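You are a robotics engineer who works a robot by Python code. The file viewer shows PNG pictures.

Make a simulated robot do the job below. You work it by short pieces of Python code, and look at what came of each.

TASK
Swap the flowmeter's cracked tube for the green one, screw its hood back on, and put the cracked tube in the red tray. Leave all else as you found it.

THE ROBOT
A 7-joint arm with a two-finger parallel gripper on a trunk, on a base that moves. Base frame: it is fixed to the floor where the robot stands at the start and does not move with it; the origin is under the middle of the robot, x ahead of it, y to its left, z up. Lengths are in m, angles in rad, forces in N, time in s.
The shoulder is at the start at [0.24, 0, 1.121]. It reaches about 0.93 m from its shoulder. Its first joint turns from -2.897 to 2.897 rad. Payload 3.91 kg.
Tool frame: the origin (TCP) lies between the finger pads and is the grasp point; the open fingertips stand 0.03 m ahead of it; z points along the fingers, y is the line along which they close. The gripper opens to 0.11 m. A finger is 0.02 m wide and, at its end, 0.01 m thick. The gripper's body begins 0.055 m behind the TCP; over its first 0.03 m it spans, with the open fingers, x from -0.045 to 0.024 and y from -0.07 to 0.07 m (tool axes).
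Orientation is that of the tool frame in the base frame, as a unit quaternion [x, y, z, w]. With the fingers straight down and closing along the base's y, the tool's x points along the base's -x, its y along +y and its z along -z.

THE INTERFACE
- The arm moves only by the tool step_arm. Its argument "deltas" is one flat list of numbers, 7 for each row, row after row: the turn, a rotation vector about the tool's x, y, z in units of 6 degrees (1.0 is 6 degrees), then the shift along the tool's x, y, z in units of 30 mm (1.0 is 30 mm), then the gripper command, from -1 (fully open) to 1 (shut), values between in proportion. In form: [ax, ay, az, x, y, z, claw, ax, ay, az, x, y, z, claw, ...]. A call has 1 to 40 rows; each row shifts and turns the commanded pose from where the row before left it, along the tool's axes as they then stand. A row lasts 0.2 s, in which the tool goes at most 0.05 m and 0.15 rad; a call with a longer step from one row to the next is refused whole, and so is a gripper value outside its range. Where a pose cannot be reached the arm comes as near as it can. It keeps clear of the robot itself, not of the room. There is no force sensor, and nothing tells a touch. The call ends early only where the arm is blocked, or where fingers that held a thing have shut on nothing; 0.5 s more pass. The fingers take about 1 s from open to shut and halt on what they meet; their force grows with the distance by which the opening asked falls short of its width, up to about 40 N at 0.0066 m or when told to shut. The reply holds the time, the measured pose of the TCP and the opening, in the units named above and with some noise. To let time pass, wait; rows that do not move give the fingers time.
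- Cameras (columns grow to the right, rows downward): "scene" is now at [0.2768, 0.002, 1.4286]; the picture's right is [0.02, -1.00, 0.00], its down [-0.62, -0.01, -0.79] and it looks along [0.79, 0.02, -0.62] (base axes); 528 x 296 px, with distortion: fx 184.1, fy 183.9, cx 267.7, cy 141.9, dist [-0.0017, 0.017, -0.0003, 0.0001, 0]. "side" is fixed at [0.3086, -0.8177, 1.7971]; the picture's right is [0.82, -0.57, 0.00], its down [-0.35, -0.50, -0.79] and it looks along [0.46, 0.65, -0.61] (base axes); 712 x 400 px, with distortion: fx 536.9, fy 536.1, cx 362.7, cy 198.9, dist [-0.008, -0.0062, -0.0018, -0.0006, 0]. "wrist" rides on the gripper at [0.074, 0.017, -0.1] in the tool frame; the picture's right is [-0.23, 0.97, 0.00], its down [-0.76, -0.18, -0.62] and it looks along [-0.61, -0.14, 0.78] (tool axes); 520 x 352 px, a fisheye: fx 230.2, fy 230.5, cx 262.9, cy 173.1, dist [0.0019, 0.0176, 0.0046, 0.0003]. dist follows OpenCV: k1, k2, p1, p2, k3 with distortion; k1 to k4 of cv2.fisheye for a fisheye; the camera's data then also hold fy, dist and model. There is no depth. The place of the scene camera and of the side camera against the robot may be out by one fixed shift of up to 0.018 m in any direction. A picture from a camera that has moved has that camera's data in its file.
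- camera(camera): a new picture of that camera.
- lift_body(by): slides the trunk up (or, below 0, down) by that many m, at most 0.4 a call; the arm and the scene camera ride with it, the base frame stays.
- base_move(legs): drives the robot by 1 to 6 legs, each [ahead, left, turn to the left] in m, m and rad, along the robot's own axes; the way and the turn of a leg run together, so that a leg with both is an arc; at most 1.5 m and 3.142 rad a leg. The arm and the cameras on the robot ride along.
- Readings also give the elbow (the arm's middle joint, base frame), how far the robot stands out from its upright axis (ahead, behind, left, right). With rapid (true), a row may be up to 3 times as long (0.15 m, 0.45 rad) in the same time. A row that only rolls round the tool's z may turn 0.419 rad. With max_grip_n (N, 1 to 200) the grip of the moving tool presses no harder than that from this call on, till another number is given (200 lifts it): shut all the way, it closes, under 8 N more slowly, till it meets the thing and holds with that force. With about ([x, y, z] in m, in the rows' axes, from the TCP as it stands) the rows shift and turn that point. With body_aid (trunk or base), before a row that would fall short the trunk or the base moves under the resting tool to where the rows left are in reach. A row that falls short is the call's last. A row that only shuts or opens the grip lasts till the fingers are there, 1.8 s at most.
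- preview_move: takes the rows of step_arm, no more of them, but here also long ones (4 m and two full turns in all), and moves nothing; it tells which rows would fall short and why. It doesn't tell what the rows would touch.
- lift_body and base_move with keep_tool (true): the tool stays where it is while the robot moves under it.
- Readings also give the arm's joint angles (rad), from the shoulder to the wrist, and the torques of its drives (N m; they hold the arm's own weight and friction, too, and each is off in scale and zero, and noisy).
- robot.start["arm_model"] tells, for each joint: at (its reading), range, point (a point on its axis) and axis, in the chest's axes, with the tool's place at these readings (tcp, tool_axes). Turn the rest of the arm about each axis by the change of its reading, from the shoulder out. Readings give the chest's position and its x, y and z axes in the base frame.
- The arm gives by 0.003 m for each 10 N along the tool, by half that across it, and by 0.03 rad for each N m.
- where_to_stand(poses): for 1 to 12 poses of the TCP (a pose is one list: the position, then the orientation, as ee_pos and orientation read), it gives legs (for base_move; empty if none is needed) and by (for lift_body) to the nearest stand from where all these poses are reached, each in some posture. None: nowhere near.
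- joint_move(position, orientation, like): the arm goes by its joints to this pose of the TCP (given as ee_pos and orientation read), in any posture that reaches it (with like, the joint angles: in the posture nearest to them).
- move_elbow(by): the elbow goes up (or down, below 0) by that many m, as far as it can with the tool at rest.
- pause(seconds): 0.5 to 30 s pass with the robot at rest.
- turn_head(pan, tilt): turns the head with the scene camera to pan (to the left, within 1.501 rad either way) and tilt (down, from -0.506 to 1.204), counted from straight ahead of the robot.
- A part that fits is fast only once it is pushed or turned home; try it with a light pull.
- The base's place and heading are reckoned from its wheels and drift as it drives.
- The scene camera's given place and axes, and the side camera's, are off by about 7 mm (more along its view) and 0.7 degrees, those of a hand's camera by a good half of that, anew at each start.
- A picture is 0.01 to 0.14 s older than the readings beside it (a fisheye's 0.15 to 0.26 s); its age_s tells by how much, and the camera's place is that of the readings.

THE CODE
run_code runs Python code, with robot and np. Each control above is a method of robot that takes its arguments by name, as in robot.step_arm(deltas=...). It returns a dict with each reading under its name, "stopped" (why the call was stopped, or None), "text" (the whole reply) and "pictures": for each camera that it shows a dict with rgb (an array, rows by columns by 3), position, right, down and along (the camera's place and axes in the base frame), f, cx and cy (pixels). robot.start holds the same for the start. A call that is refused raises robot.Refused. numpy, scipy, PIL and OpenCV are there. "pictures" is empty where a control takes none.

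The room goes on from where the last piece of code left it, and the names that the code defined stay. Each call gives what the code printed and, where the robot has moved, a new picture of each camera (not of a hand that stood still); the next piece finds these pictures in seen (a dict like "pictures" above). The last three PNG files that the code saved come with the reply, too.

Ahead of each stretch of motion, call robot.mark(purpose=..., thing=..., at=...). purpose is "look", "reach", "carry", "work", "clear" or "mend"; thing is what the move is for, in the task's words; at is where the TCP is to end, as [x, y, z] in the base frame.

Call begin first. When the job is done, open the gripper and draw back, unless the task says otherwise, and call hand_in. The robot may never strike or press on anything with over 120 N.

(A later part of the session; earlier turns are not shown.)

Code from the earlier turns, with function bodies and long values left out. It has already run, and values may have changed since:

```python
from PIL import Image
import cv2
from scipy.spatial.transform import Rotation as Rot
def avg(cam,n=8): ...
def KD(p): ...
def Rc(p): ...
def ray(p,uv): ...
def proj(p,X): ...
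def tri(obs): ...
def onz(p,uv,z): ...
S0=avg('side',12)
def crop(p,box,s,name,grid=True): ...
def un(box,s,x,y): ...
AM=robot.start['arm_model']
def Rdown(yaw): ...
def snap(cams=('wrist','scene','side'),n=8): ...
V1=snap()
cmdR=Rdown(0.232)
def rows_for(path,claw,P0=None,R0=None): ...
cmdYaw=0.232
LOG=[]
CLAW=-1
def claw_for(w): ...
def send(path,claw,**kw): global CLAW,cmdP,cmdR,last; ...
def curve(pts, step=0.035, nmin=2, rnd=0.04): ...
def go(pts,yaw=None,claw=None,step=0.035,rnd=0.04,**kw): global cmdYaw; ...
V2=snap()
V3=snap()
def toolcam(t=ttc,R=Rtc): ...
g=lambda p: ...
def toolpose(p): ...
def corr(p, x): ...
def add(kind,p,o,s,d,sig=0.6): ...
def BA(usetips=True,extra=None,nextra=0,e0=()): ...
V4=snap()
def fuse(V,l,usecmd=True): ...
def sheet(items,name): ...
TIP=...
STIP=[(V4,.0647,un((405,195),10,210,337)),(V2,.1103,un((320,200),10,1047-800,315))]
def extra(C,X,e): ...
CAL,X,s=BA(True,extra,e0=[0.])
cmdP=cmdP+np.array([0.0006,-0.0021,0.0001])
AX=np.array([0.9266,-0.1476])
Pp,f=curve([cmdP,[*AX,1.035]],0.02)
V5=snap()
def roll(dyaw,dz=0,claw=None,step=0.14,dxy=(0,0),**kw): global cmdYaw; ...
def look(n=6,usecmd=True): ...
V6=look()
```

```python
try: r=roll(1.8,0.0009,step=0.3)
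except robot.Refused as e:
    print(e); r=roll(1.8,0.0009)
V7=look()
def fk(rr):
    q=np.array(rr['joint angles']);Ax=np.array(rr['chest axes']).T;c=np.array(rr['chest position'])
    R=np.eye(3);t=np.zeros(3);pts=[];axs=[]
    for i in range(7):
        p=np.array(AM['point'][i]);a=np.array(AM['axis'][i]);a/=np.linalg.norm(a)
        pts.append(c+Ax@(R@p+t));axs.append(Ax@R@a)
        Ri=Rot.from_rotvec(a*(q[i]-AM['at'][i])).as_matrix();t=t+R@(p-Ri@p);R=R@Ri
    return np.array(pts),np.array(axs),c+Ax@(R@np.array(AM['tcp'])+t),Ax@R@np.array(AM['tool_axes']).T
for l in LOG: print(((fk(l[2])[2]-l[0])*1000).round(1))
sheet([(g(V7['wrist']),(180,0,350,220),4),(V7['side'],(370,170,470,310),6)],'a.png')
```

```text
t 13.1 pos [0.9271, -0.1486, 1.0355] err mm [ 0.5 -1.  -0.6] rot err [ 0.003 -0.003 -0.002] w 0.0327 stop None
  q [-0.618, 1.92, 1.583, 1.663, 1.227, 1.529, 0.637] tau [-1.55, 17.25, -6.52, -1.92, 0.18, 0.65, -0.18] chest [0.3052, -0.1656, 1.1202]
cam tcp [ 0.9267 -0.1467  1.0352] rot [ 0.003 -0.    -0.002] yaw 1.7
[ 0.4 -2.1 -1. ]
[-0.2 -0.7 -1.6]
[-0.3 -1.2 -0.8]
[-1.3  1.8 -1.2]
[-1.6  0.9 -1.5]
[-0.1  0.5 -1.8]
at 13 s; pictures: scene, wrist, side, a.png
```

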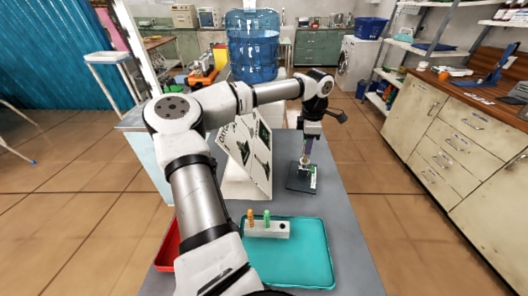

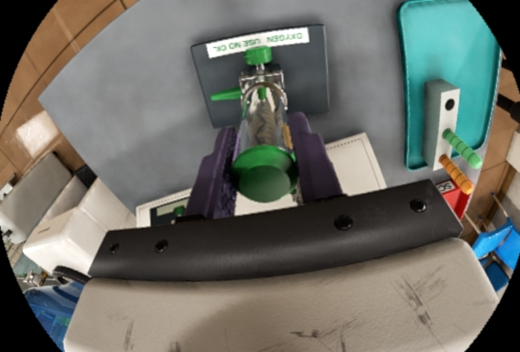

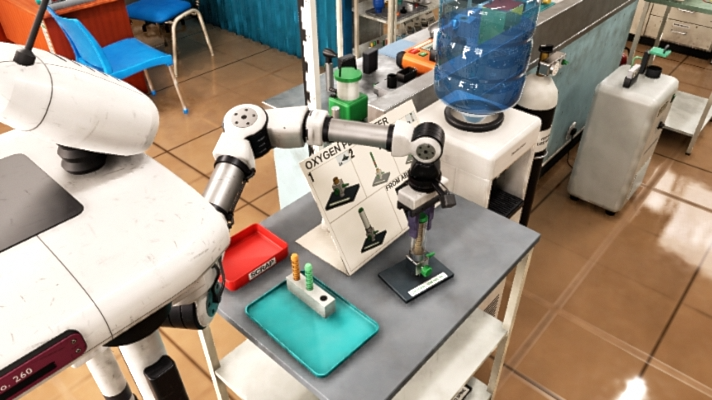

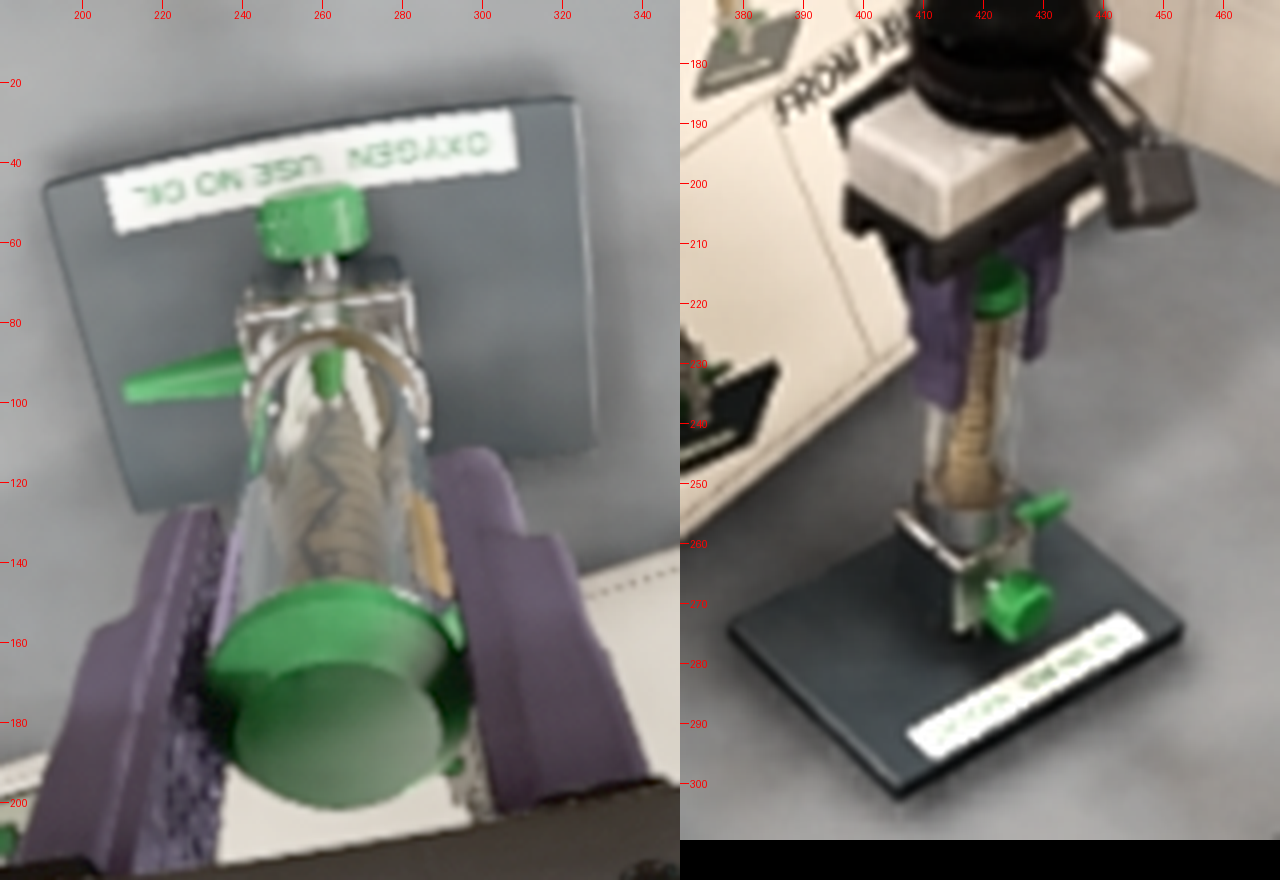

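```python
r=roll(1.75,0.0008,step=0.3)
V8=look();print(((fk(r)[2]-cmdP)*1000).round(1))
sheet([(g(V8['wrist']),(180,0,350,220),4),(V8['side'],(370,170,470,310),6)],'a.png')
```

```text
t 14.8 pos [0.9282, -0.1469, 1.0347] err mm [ 1.6  0.7 -2.2] rot err [-0.003  0.004  0.003] w 0.0327 stop None
  q [-0.618, 1.918, 1.583, 1.656, 1.223, 1.532, -1.11] tau [0.87, 16.41, -6.75, -0.71, -1.02, 0.75, -0.2] chest [0.3059, -0.1661, 1.1212]
cam tcp [ 0.9263 -0.1472  1.0372] rot [-0.001  0.005  0.003] yaw 3.45
[ 1.4  1.2 -1.6]
at 15 s; pictures: scene, wrist, side, a.png
```

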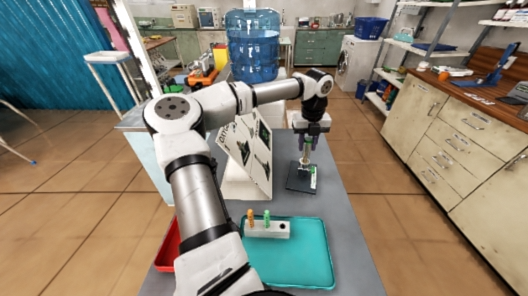

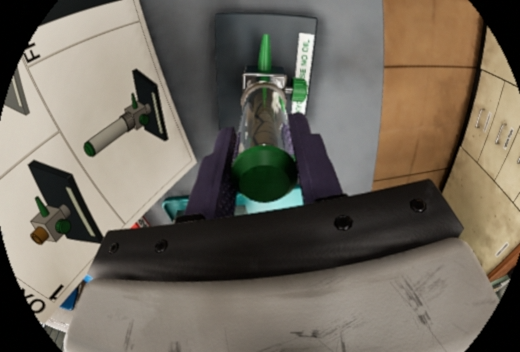

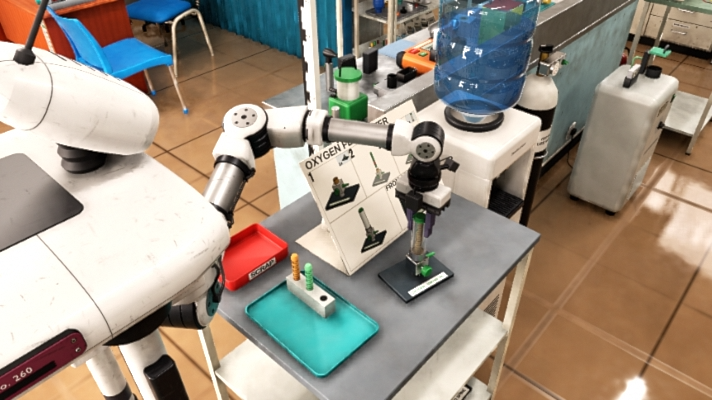

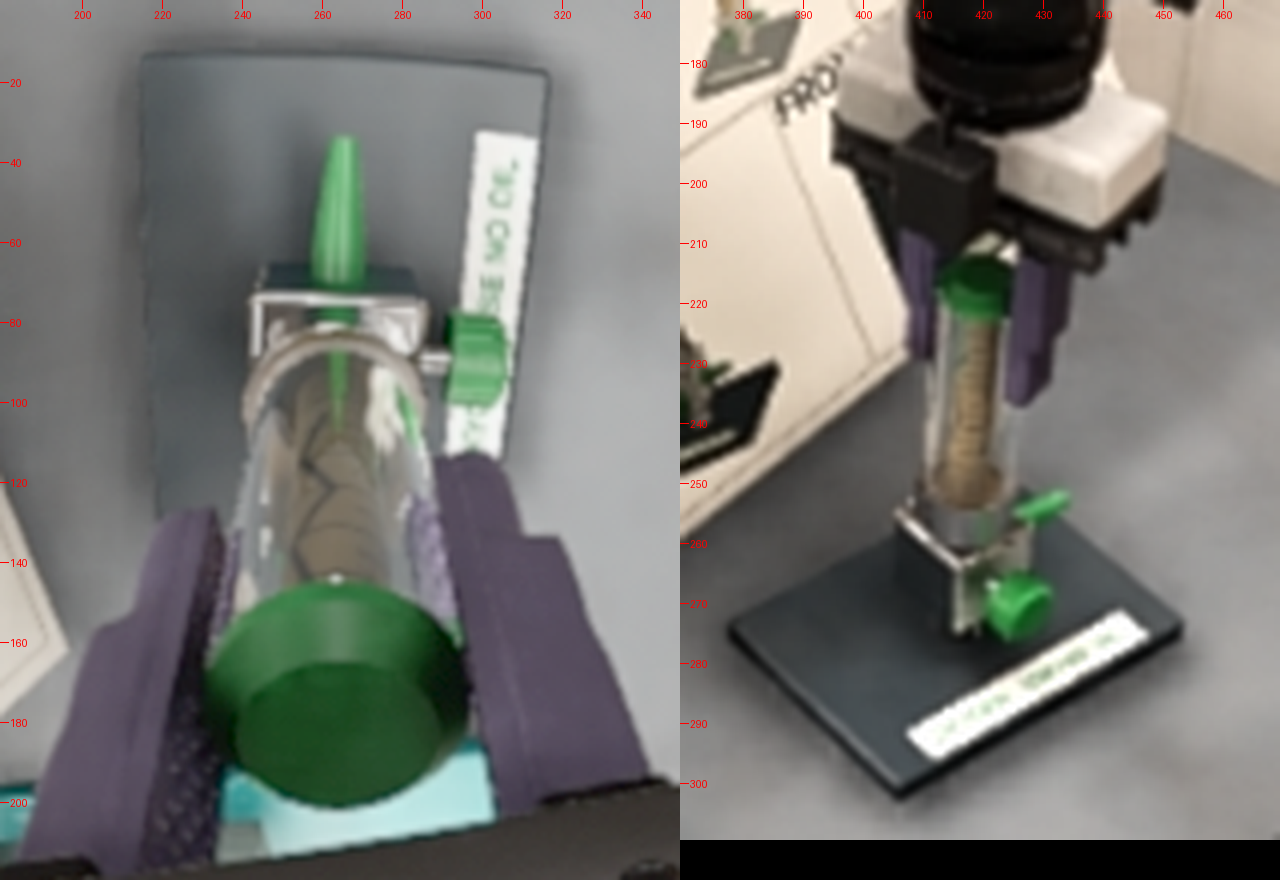

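```python
r=roll(1.78,0.0008,step=0.3)
V9=look();print(((fk(r)[2]-cmdP)*1000).round(1))
sheet([(g(V9['wrist']),(180,0,350,220),4),(V9['side'],(370,170,470,310),6)],'a.png')
sheet([(v['side'],(400,205,440,285),8) for v in (V1,V6,V8,V9)],'b.png')
```

```text
t 16.4 pos [0.926, -0.1451, 1.0354] err mm [-0.6  2.5 -2.3] rot err [-0.005 -0.001  0.001] w 0.0327 stop None
  q [-0.623, 1.983, 1.637, 1.663, 1.162, 1.47, -2.866] tau [1.32, 17.06, -7.71, -2.13, -0.28, -0.41, -0.15] chest [0.3053, -0.1651, 1.1201]
cam tcp [ 0.9269 -0.1454  1.0364] rot [-0.006 -0.     0.002] yaw 5.23
[-0.4  3.  -1.7]
at 16 s; pictures: scene, wrist, side, a.png, b.png
```

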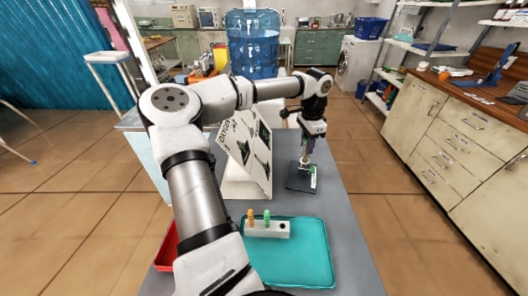

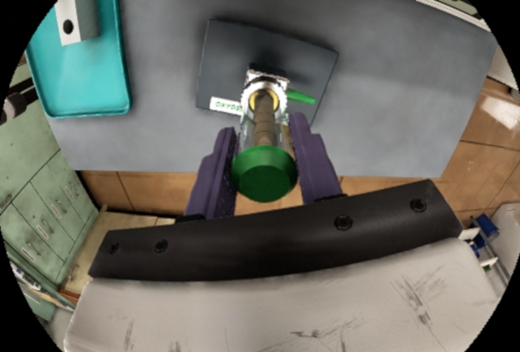

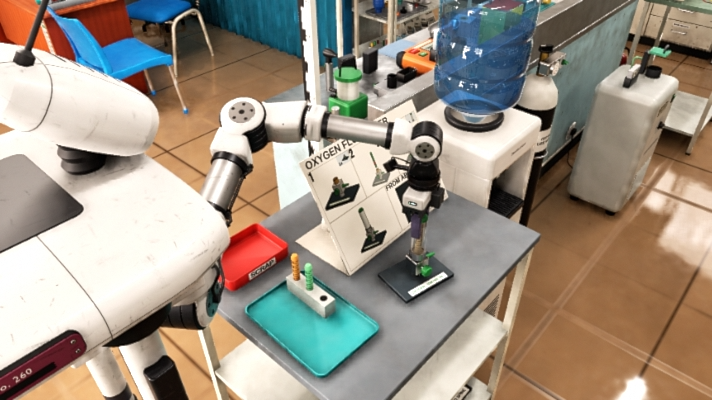

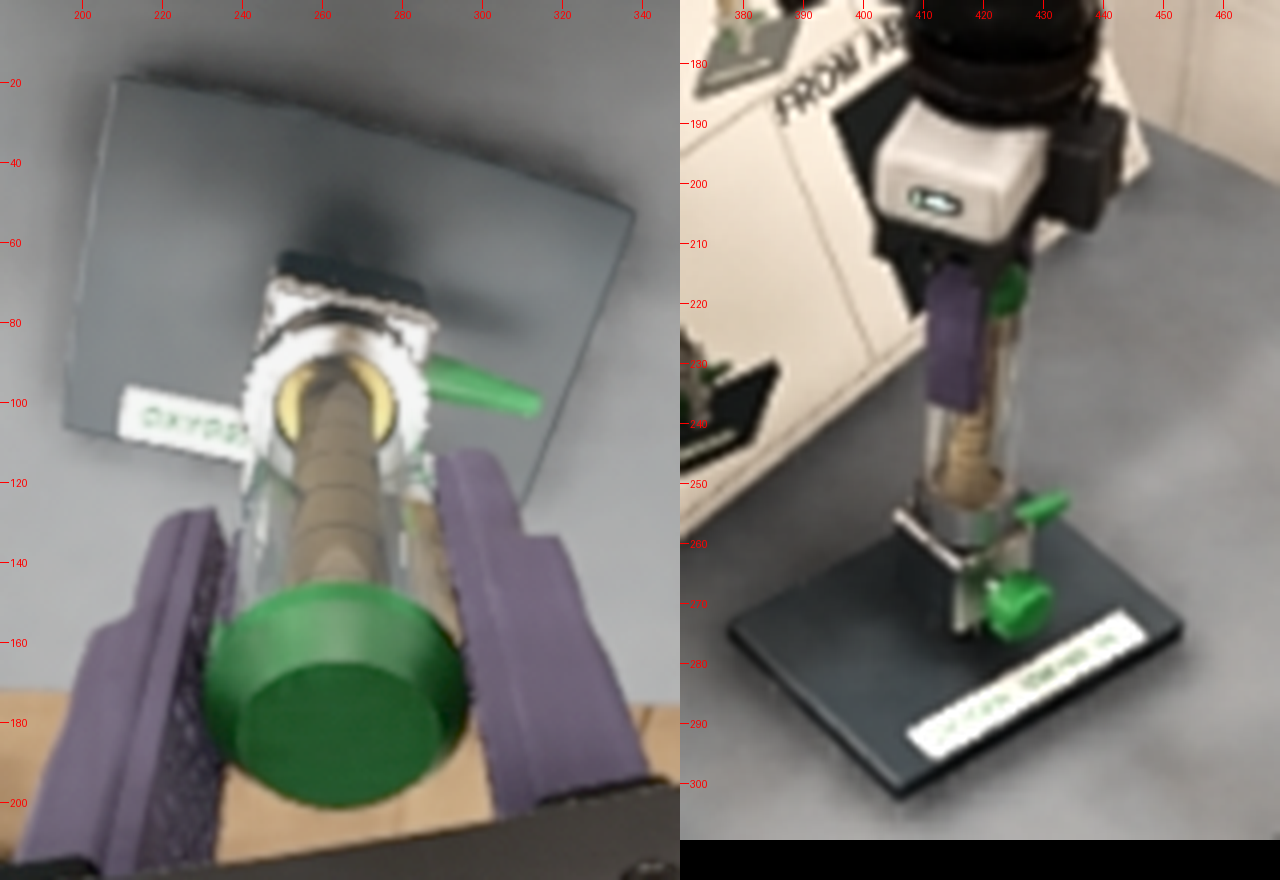

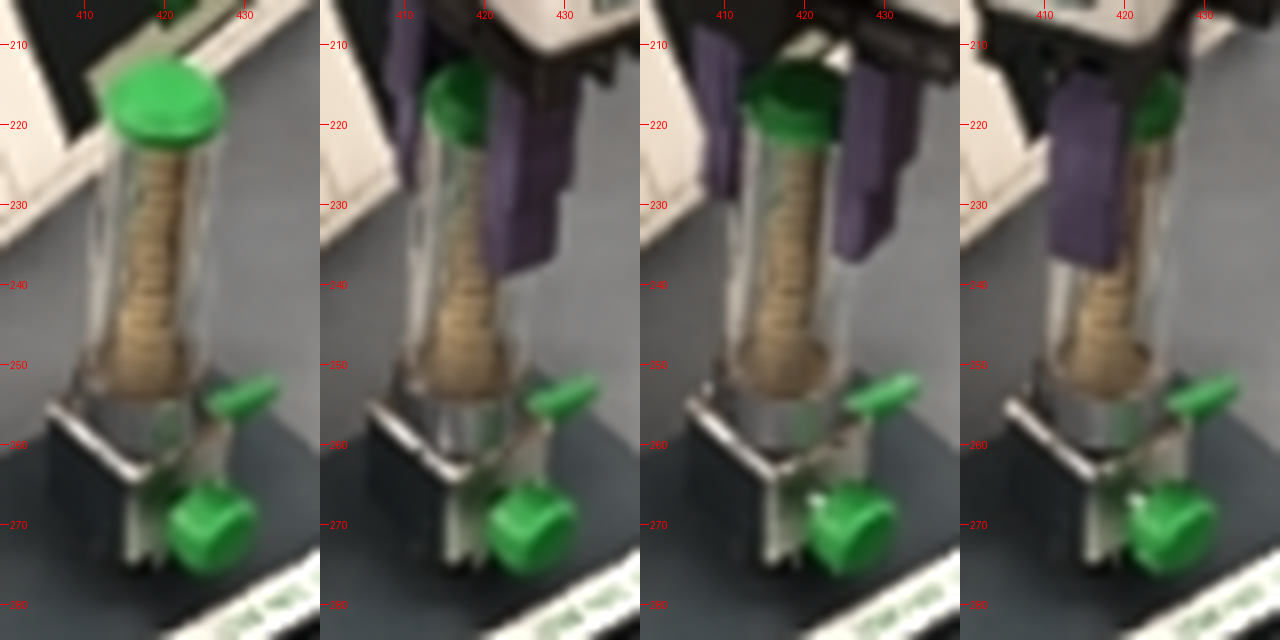

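```python
r=send([(cmdP+[0,0,0.0025],cmdR)],1)
V10=look();print(((fk(r)[2]-cmdP)*1000).round(1))
def shift(a,b,box,mask=None):
    A=cv2.cvtColor(a['rgb'],cv2.COLOR_RGB2GRAY).astype(np.float32);B=cv2.cvtColor(b['rgb'],cv2.COLOR_RGB2GRAY).astype(np.float32)
    x0,y0,x1,y1=box;W=np.array([[1,0,x0],[0,1,y0]],np.float32)
    cc,W=cv2.findTransformECC(A[y0:y1,x0:x1],B,W,cv2.MOTION_TRANSLATION,(3,100,1e-6),None,3)
    return (W[:,2]-[x0,y0]).round(2),round(cc,3)
print('hand',shift(V9['side'],V10['side'],(404,185,430,215)),'plate',shift(V9['side'],V10['side'],(400,275,450,300)),shift(V1['side'],V10['side'],(400,275,450,300)))
print('expected',proj(S0,[*AX,1.1025])-proj(S0,[*AX,1.1]))
sheet([(g(v['wrist']),(180,0,350,220),4) for v in (V9,V10)],'a.png')
```

```text
t 16.7 pos [0.9261, -0.1451, 1.0354] err mm [-0.5  2.5 -4.8] rot err [-0.003 -0.001  0.001] w 0.0327 stop None
  q [-0.623, 1.983, 1.635, 1.663, 1.162, 1.47, -2.866] tau [0.76, 18.61, -9.55, -2.81, -0.11, -0.33, -0.13] chest [0.3056, -0.1651, 1.12]
cam tcp [ 0.9269 -0.1455  1.0364] rot [-0.006  0.     0.002] yaw 5.23
[ 0.   2.4 -3.8]
hand (array([0.05, 0.05]), 0.996) plate (array([-0.05,  0.04]), 0.999) (array([-0.08, -0.06]), 0.998)
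expected [[ 0.07646329 -0.93086169]]
at 17 s; pictures: scene, wrist, side, a.png
```

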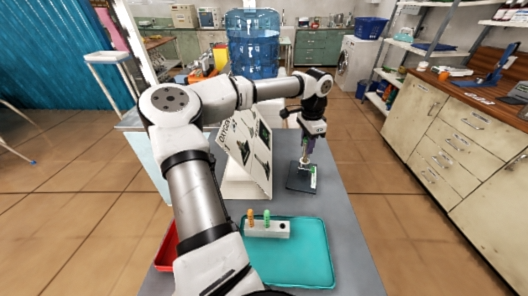

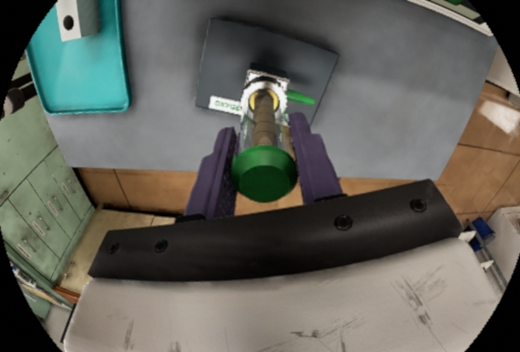

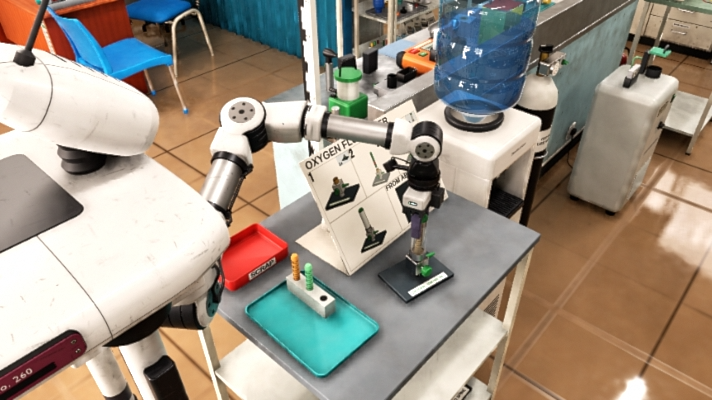

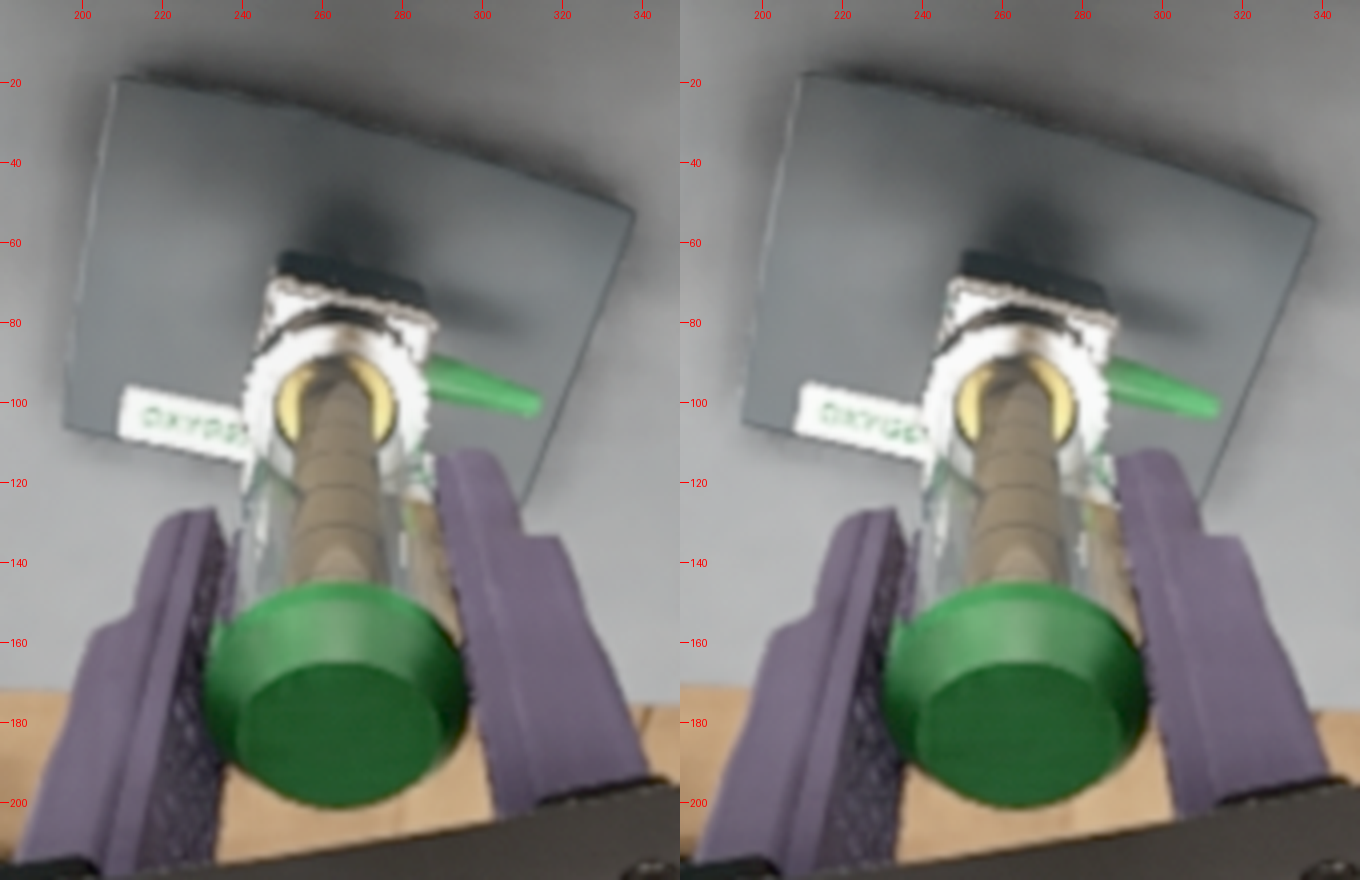

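```python
def rewind(yaw,xy=None,z=None,w=0.048):
    global cmdYaw
    p0=np.array([*cmdP[:2],cmdP[2] if z is None else z]); p1=p0.copy()
    if xy is not None: p1[:2]=xy
    n=int(np.ceil(abs(yaw-cmdYaw)/0.4))+1; wt=np.ones(n);wt[0]=wt[-1]=.5;f=np.cumsum(wt)/wt.sum()
    path=[(p0,cmdR),(p0,cmdR)]+[(p0+(p1-p0)*t,Rdown(cmdYaw+(yaw-cmdYaw)*t)) for t in f]+[(p1,Rdown(yaw))]
    cl=[CLAW]+[claw_for(w)]*(len(path)-1)
    if z is None: path,cl=path[1:],cl[1:]
    r=send(path,cl);cmdYaw=yaw;return r
r=rewind(-0.55,z=1.036)
V11=look();print(((fk(r)[2]-cmdP)*1000).round(1))
sheet([(g(v['wrist']),(180,0,350,220),4) for v in (V5,V11)],'a.png')
sheet([(v['side'],(400,190,440,285),8) for v in (V1,V5,V11)],'b.png')
print('hand',shift(V5['side'],V11['side'],(410,185,440,212)))
```

```text
t 21.0 pos [0.9262, -0.1466, 1.0351] err mm [-0.4  1.  -0.9] rot err [-0.003 -0.003 -0.001] w 0.0485 stop None
  q [-0.599, 1.676, 1.363, 1.667, 1.445, 1.763, 2.833] tau [1.26, 16.48, -7.07, -0.01, -0.11, -0.21, -0.13] chest [0.3045, -0.1668, 1.1214]
cam tcp [ 0.9269 -0.146   1.0362] rot [-0.005 -0.003 -0.001] yaw -0.55
[-1.3  0.1 -0.2]
hand (array([-0.74, -0.28]), 0.985)
at 21 s; pictures: scene, wrist, side, a.png, b.png
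```

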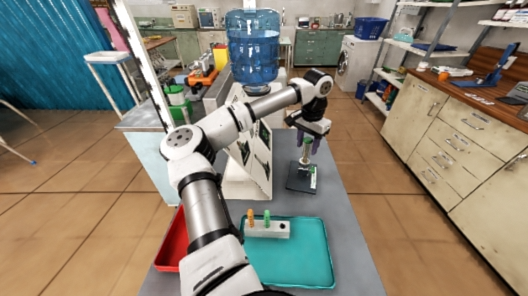

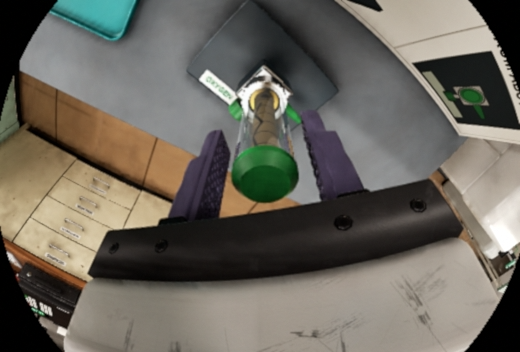

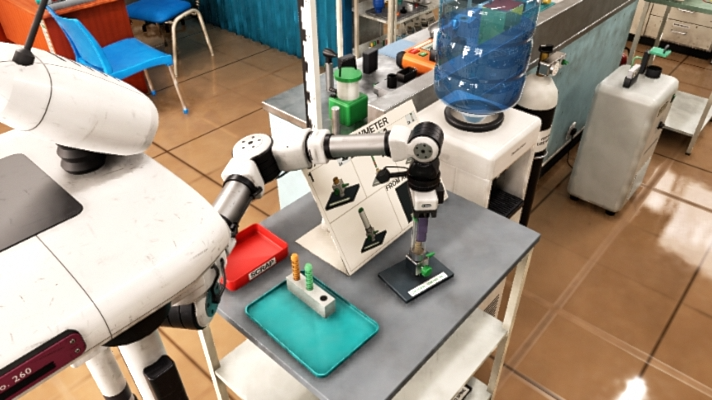

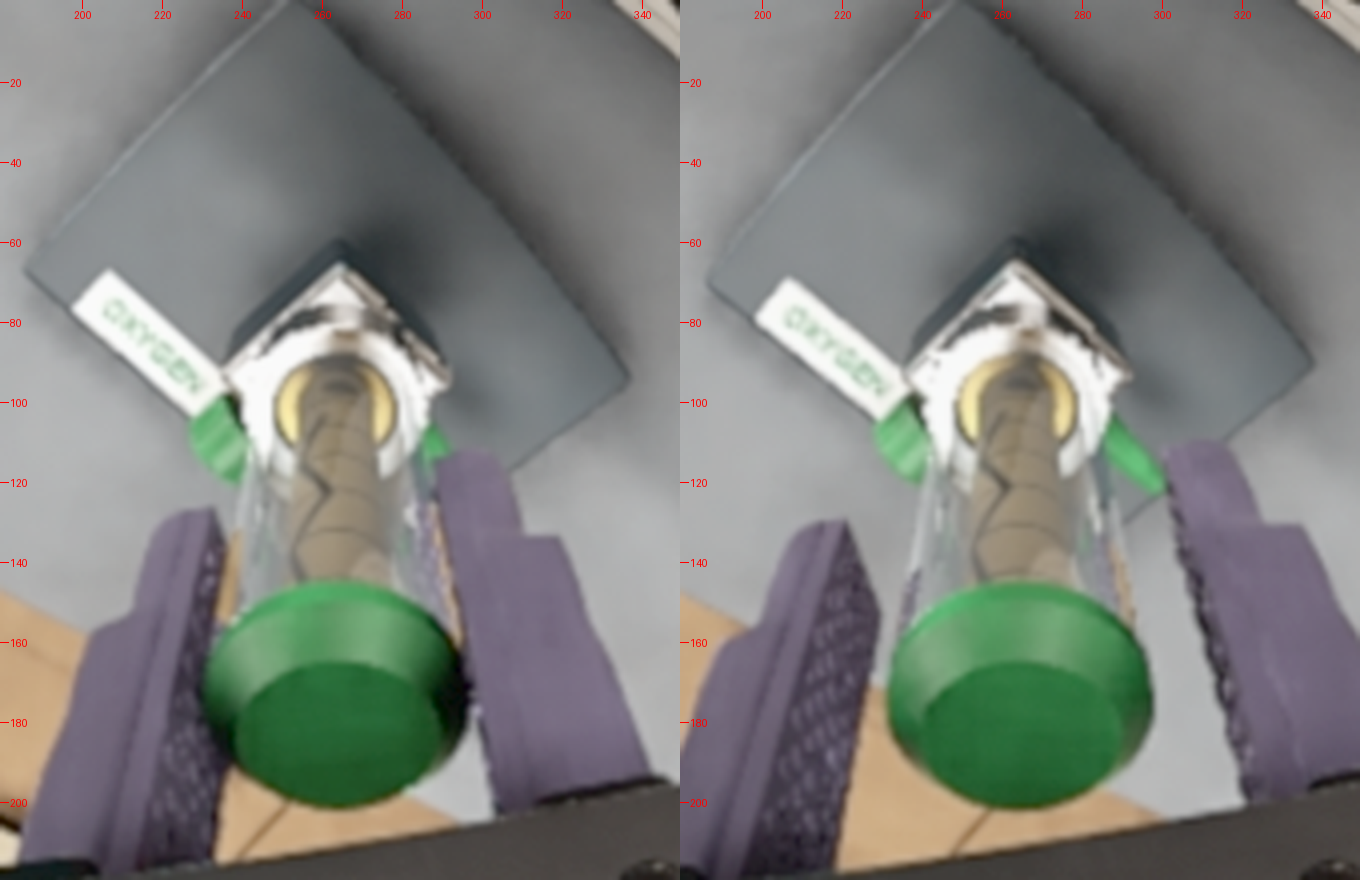

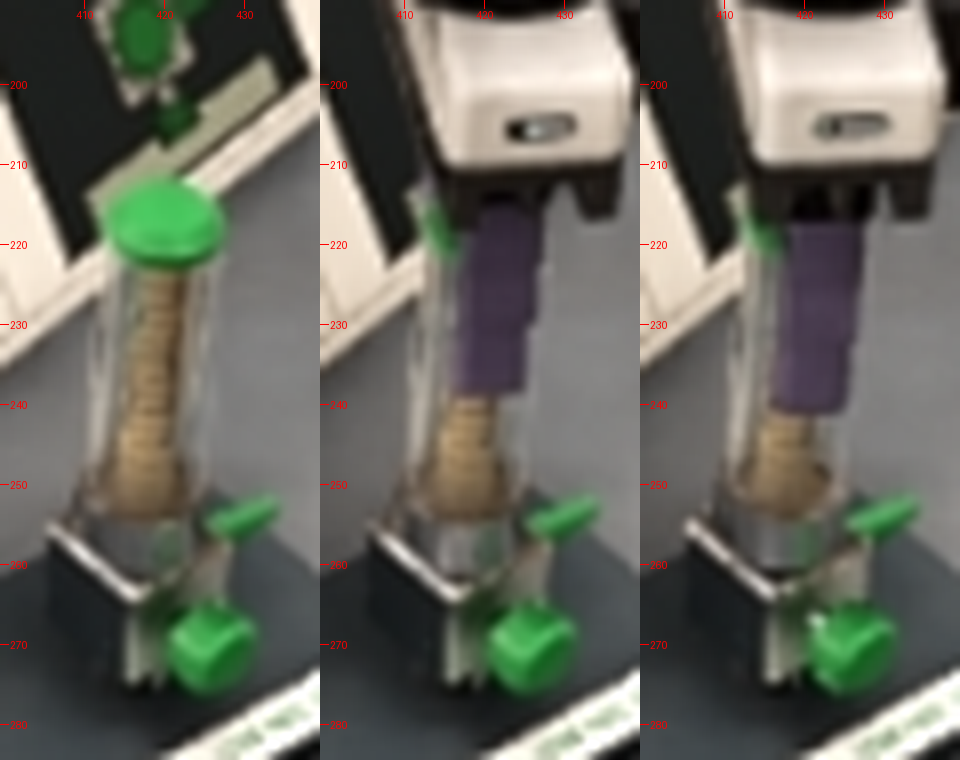

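```python
def stroke(dyaw,dz,grip=False,z0=0,step=0.3,**kw):
    global cmdYaw
    n=int(np.ceil(abs(dyaw)/step-1e-9));p0=cmdP+[0,0,z0]
    path=([(cmdP,cmdR)] if grip else [])+([(p0,cmdR)] if z0 else [])+[(p0+np.array([0,0,dz])*(i+1)/n,Rdown(cmdYaw+dyaw*(i+1)/n)) for i in range(n)]
    r=send(path,1,**kw); cmdYaw+=dyaw; print('  fk',((fk(r)[2]-cmdP)*1000).round(1),'yaw',round(cmdYaw,2));return r
r=stroke(1.8,0.001,grip=True,z0=0.001)
V12=look()
sheet([(g(V12['wrist']),(180,0,350,220),4),(V12['side'],(370,170,470,310),6)],'a.png')
```

```text
t 23.7 pos [0.928, -0.1482, 1.0353] err mm [ 1.4 -0.6 -2.7] rot err [-0.001 -0.006  0.004] w 0.0324 stop None
  q [-0.618, 1.822, 1.492, 1.667, 1.316, 1.62, 1.052] tau [-0.73, 18.5, -8.22, -1.8, 0.11, 0.23, -0.21] chest [0.305, -0.167, 1.1217]
  fk [-0.8 -0.9 -1.7] yaw 1.25
cam tcp [ 0.9288 -0.1474  1.0367] rot [ 0.    -0.004  0.003] yaw 1.25
at 24 s; pictures: scene, wrist, side, a.png
```

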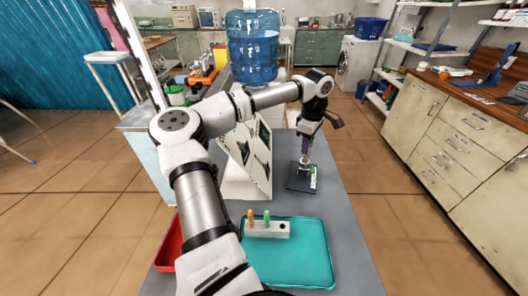

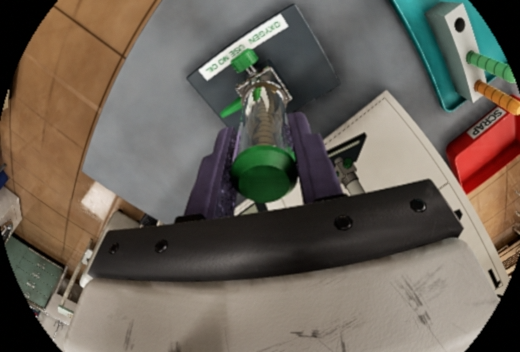

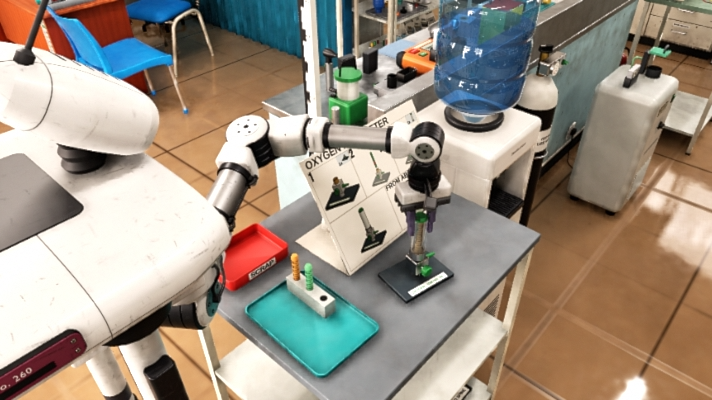

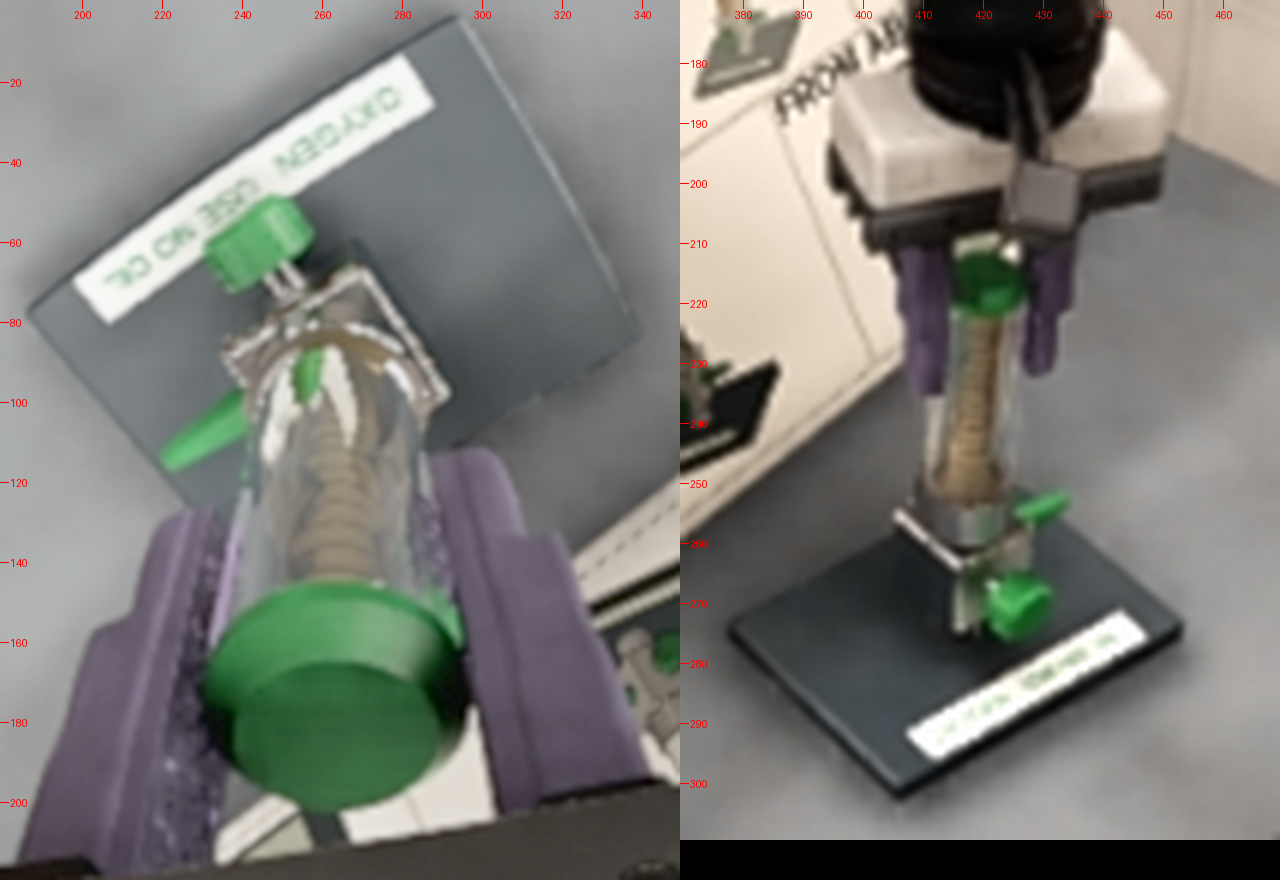

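```python
r=stroke(1.95,0.001)
V13=look()
sheet([(g(V13['wrist']),(180,0,350,220),4),(V13['side'],(370,170,470,310),6)],'a.png')
```

```text
t 25.6 pos [0.9285, -0.147, 1.0357] err mm [ 1.9  0.6 -3.3] rot err [0.002 0.002 0.002] w 0.0324 stop None
  q [-0.618, 1.894, 1.557, 1.658, 1.25, 1.559, -0.867] tau [-0.07, 18.12, -8.06, -1.14, -0.47, 0.39, -0.18] chest [0.3067, -0.1668, 1.1202]
  fk [ 2.   0.5 -3.4] yaw 3.2
cam tcp [ 0.9278 -0.1467  1.0367] rot [0.003 0.003 0.001] yaw 3.2
at 26 s; pictures: scene, wrist, side, a.png
```

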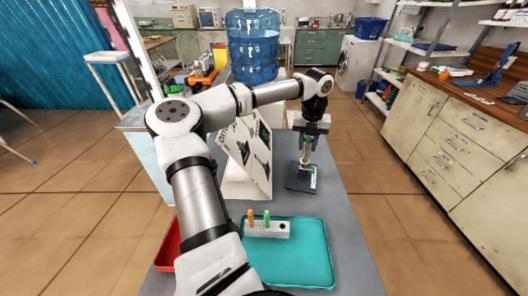

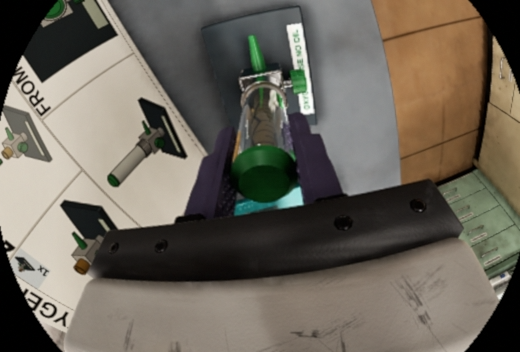

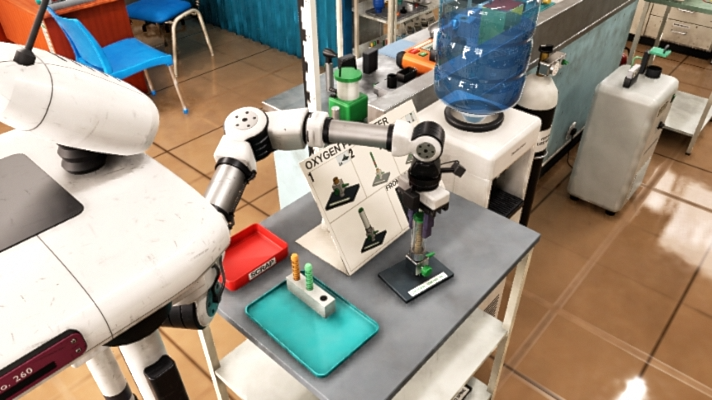

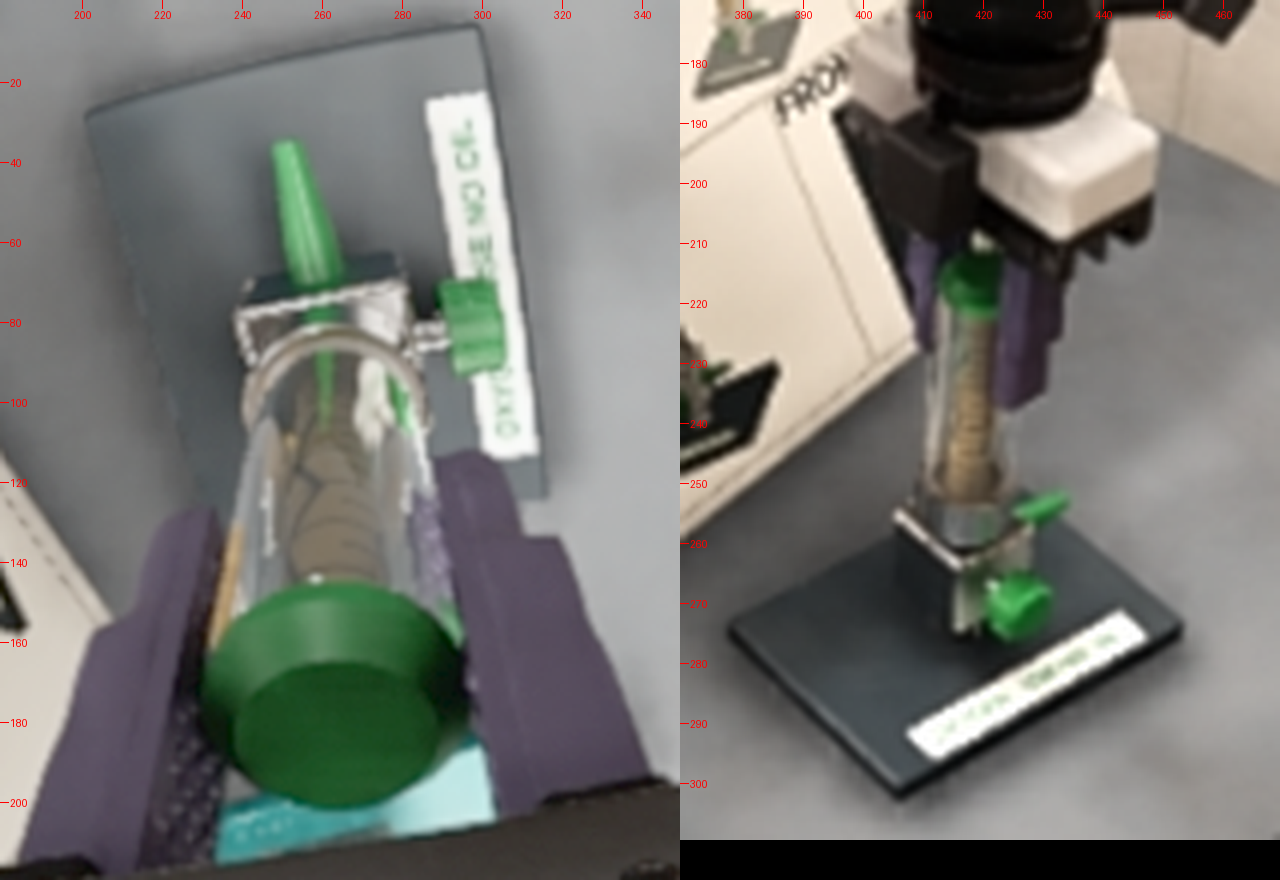

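```python
r=stroke(2.05,0.0006)
V14=look()
sheet([(g(V14['wrist']),(180,0,350,220),4),(V14['side'],(370,170,470,310),6)],'a.png')
print('hand',shift(V10['side'],V14['side'],(404,185,430,215)))
```

```text
t 27.3 pos [0.9269, -0.1461, 1.0363] err mm [ 0.3  1.5 -3.3] rot err [-0.002  0.001 -0.002] w 0.0324 stop None
  q [-0.621, 1.974, 1.628, 1.662, 1.169, 1.48, -2.883] tau [1.3, 17.85, -8.61, -3.07, -0.06, -0.21, -0.14] chest [0.3064, -0.1667, 1.1198]
  fk [ 0.5  0.1 -3.7] yaw 5.25
cam tcp [ 0.9272 -0.1459  1.0369] rot [-0.004  0.001 -0.004] yaw 5.25
hand (array([ 0.44, -0.2 ]), 0.993)
at 27 s; pictures: scene, wrist, side, a.png
```

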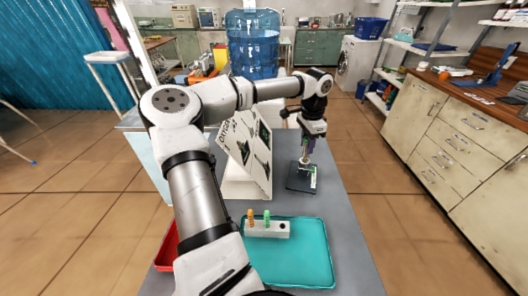

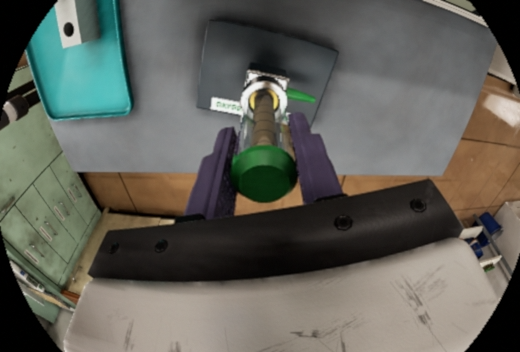

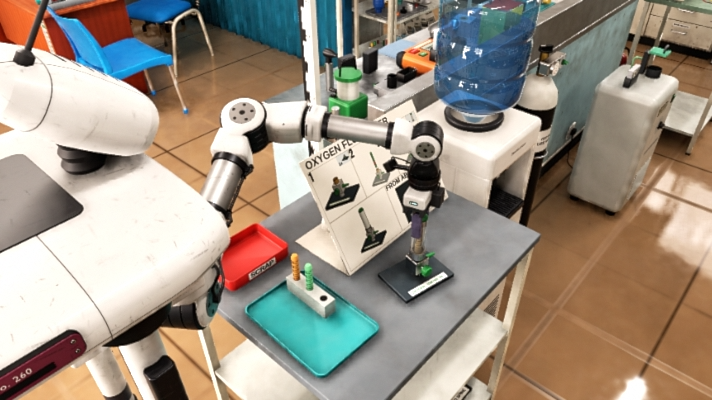

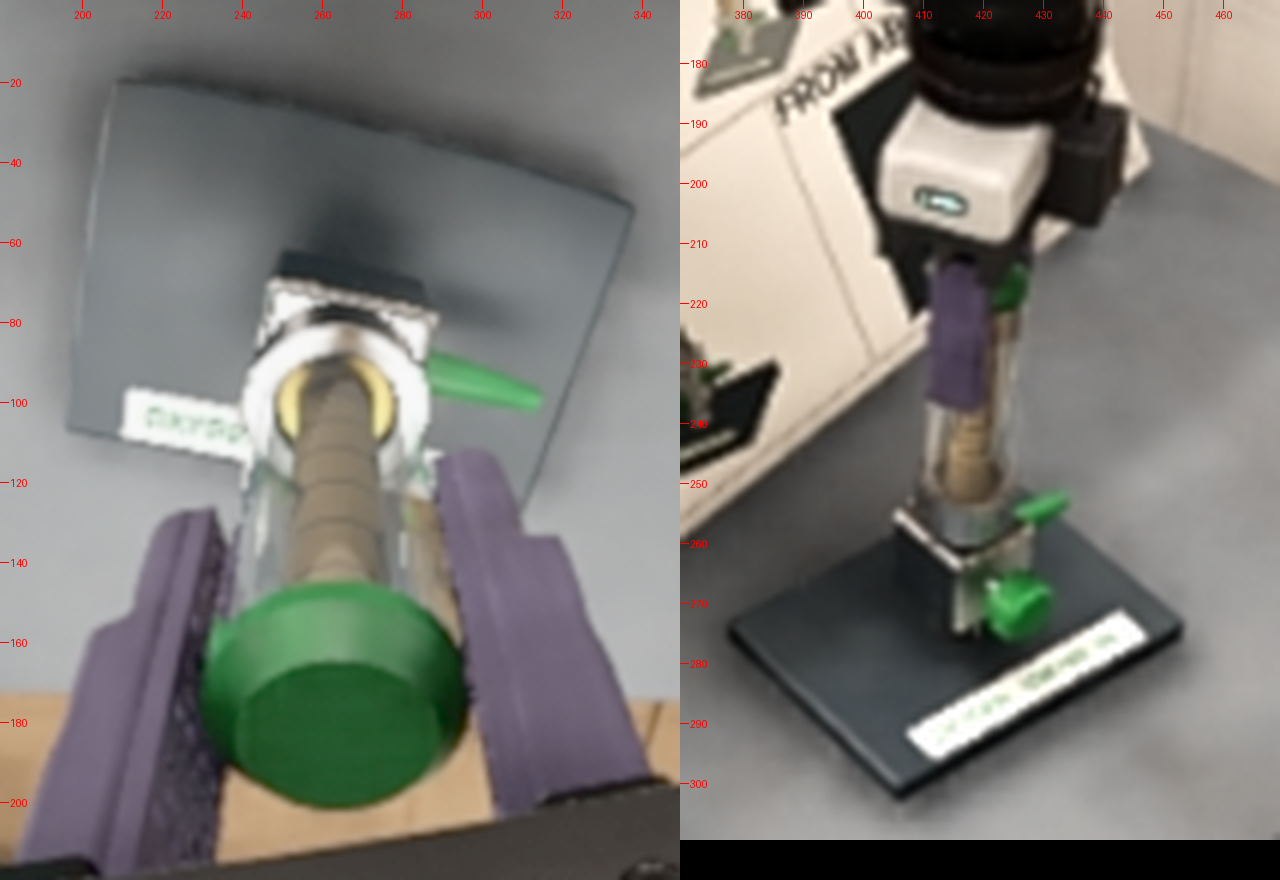

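```python
r=rewind(-0.55,z=1.037)
V15=look()
r=stroke(1.8,0.001,grip=True,z0=0.0015)
V16=look()
sheet([(g(V11['wrist']),(210,50,320,220),4),(g(V15['wrist']),(210,50,320,220),4),(g(V16['wrist']),(210,50,320,220),4)],'a.png')
sheet([(v['side'],(400,190,440,285),8) for v in (V11,V15,V12,V16)],'b.png')
print('hand',shift(V12['side'],V16['side'],(400,185,445,212)))
```

```text
t 31.7 pos [0.9266, -0.1463, 1.036] err mm [ 0.   1.3 -1. ] rot err [-0.003  0.003 -0.005] w 0.0475 stop None
  q [-0.604, 1.709, 1.393, 1.662, 1.412, 1.733, 2.845] tau [0.8, 16.81, -7.38, -0.03, -0.12, -0.19, -0.12] chest [0.3055, -0.1661, 1.1218]
cam tcp [ 0.9271 -0.1471  1.0371] rot [-0.002  0.003 -0.006] yaw -0.55
t 34.6 pos [0.9268, -0.1482, 1.0369] err mm [ 0.2 -0.6 -2.6] rot err [-0.004 -0.001  0.004] w 0.0325 stop None
  q [-0.616, 1.815, 1.484, 1.665, 1.319, 1.628, 1.052] tau [-0.3, 18.43, -8.53, -2.07, 0.15, 0.13, -0.18] chest [0.3059, -0.1662, 1.1217]
  fk [ 0.  -1.  -2.3] yaw 1.25
cam tcp [ 0.9281 -0.1474  1.0379] rot [-0.002 -0.004  0.004] yaw 1.25
hand (array([ 0.06, -0.4 ]), 0.992)
at 35 s; pictures: scene, wrist, side, a.png, b.png
```

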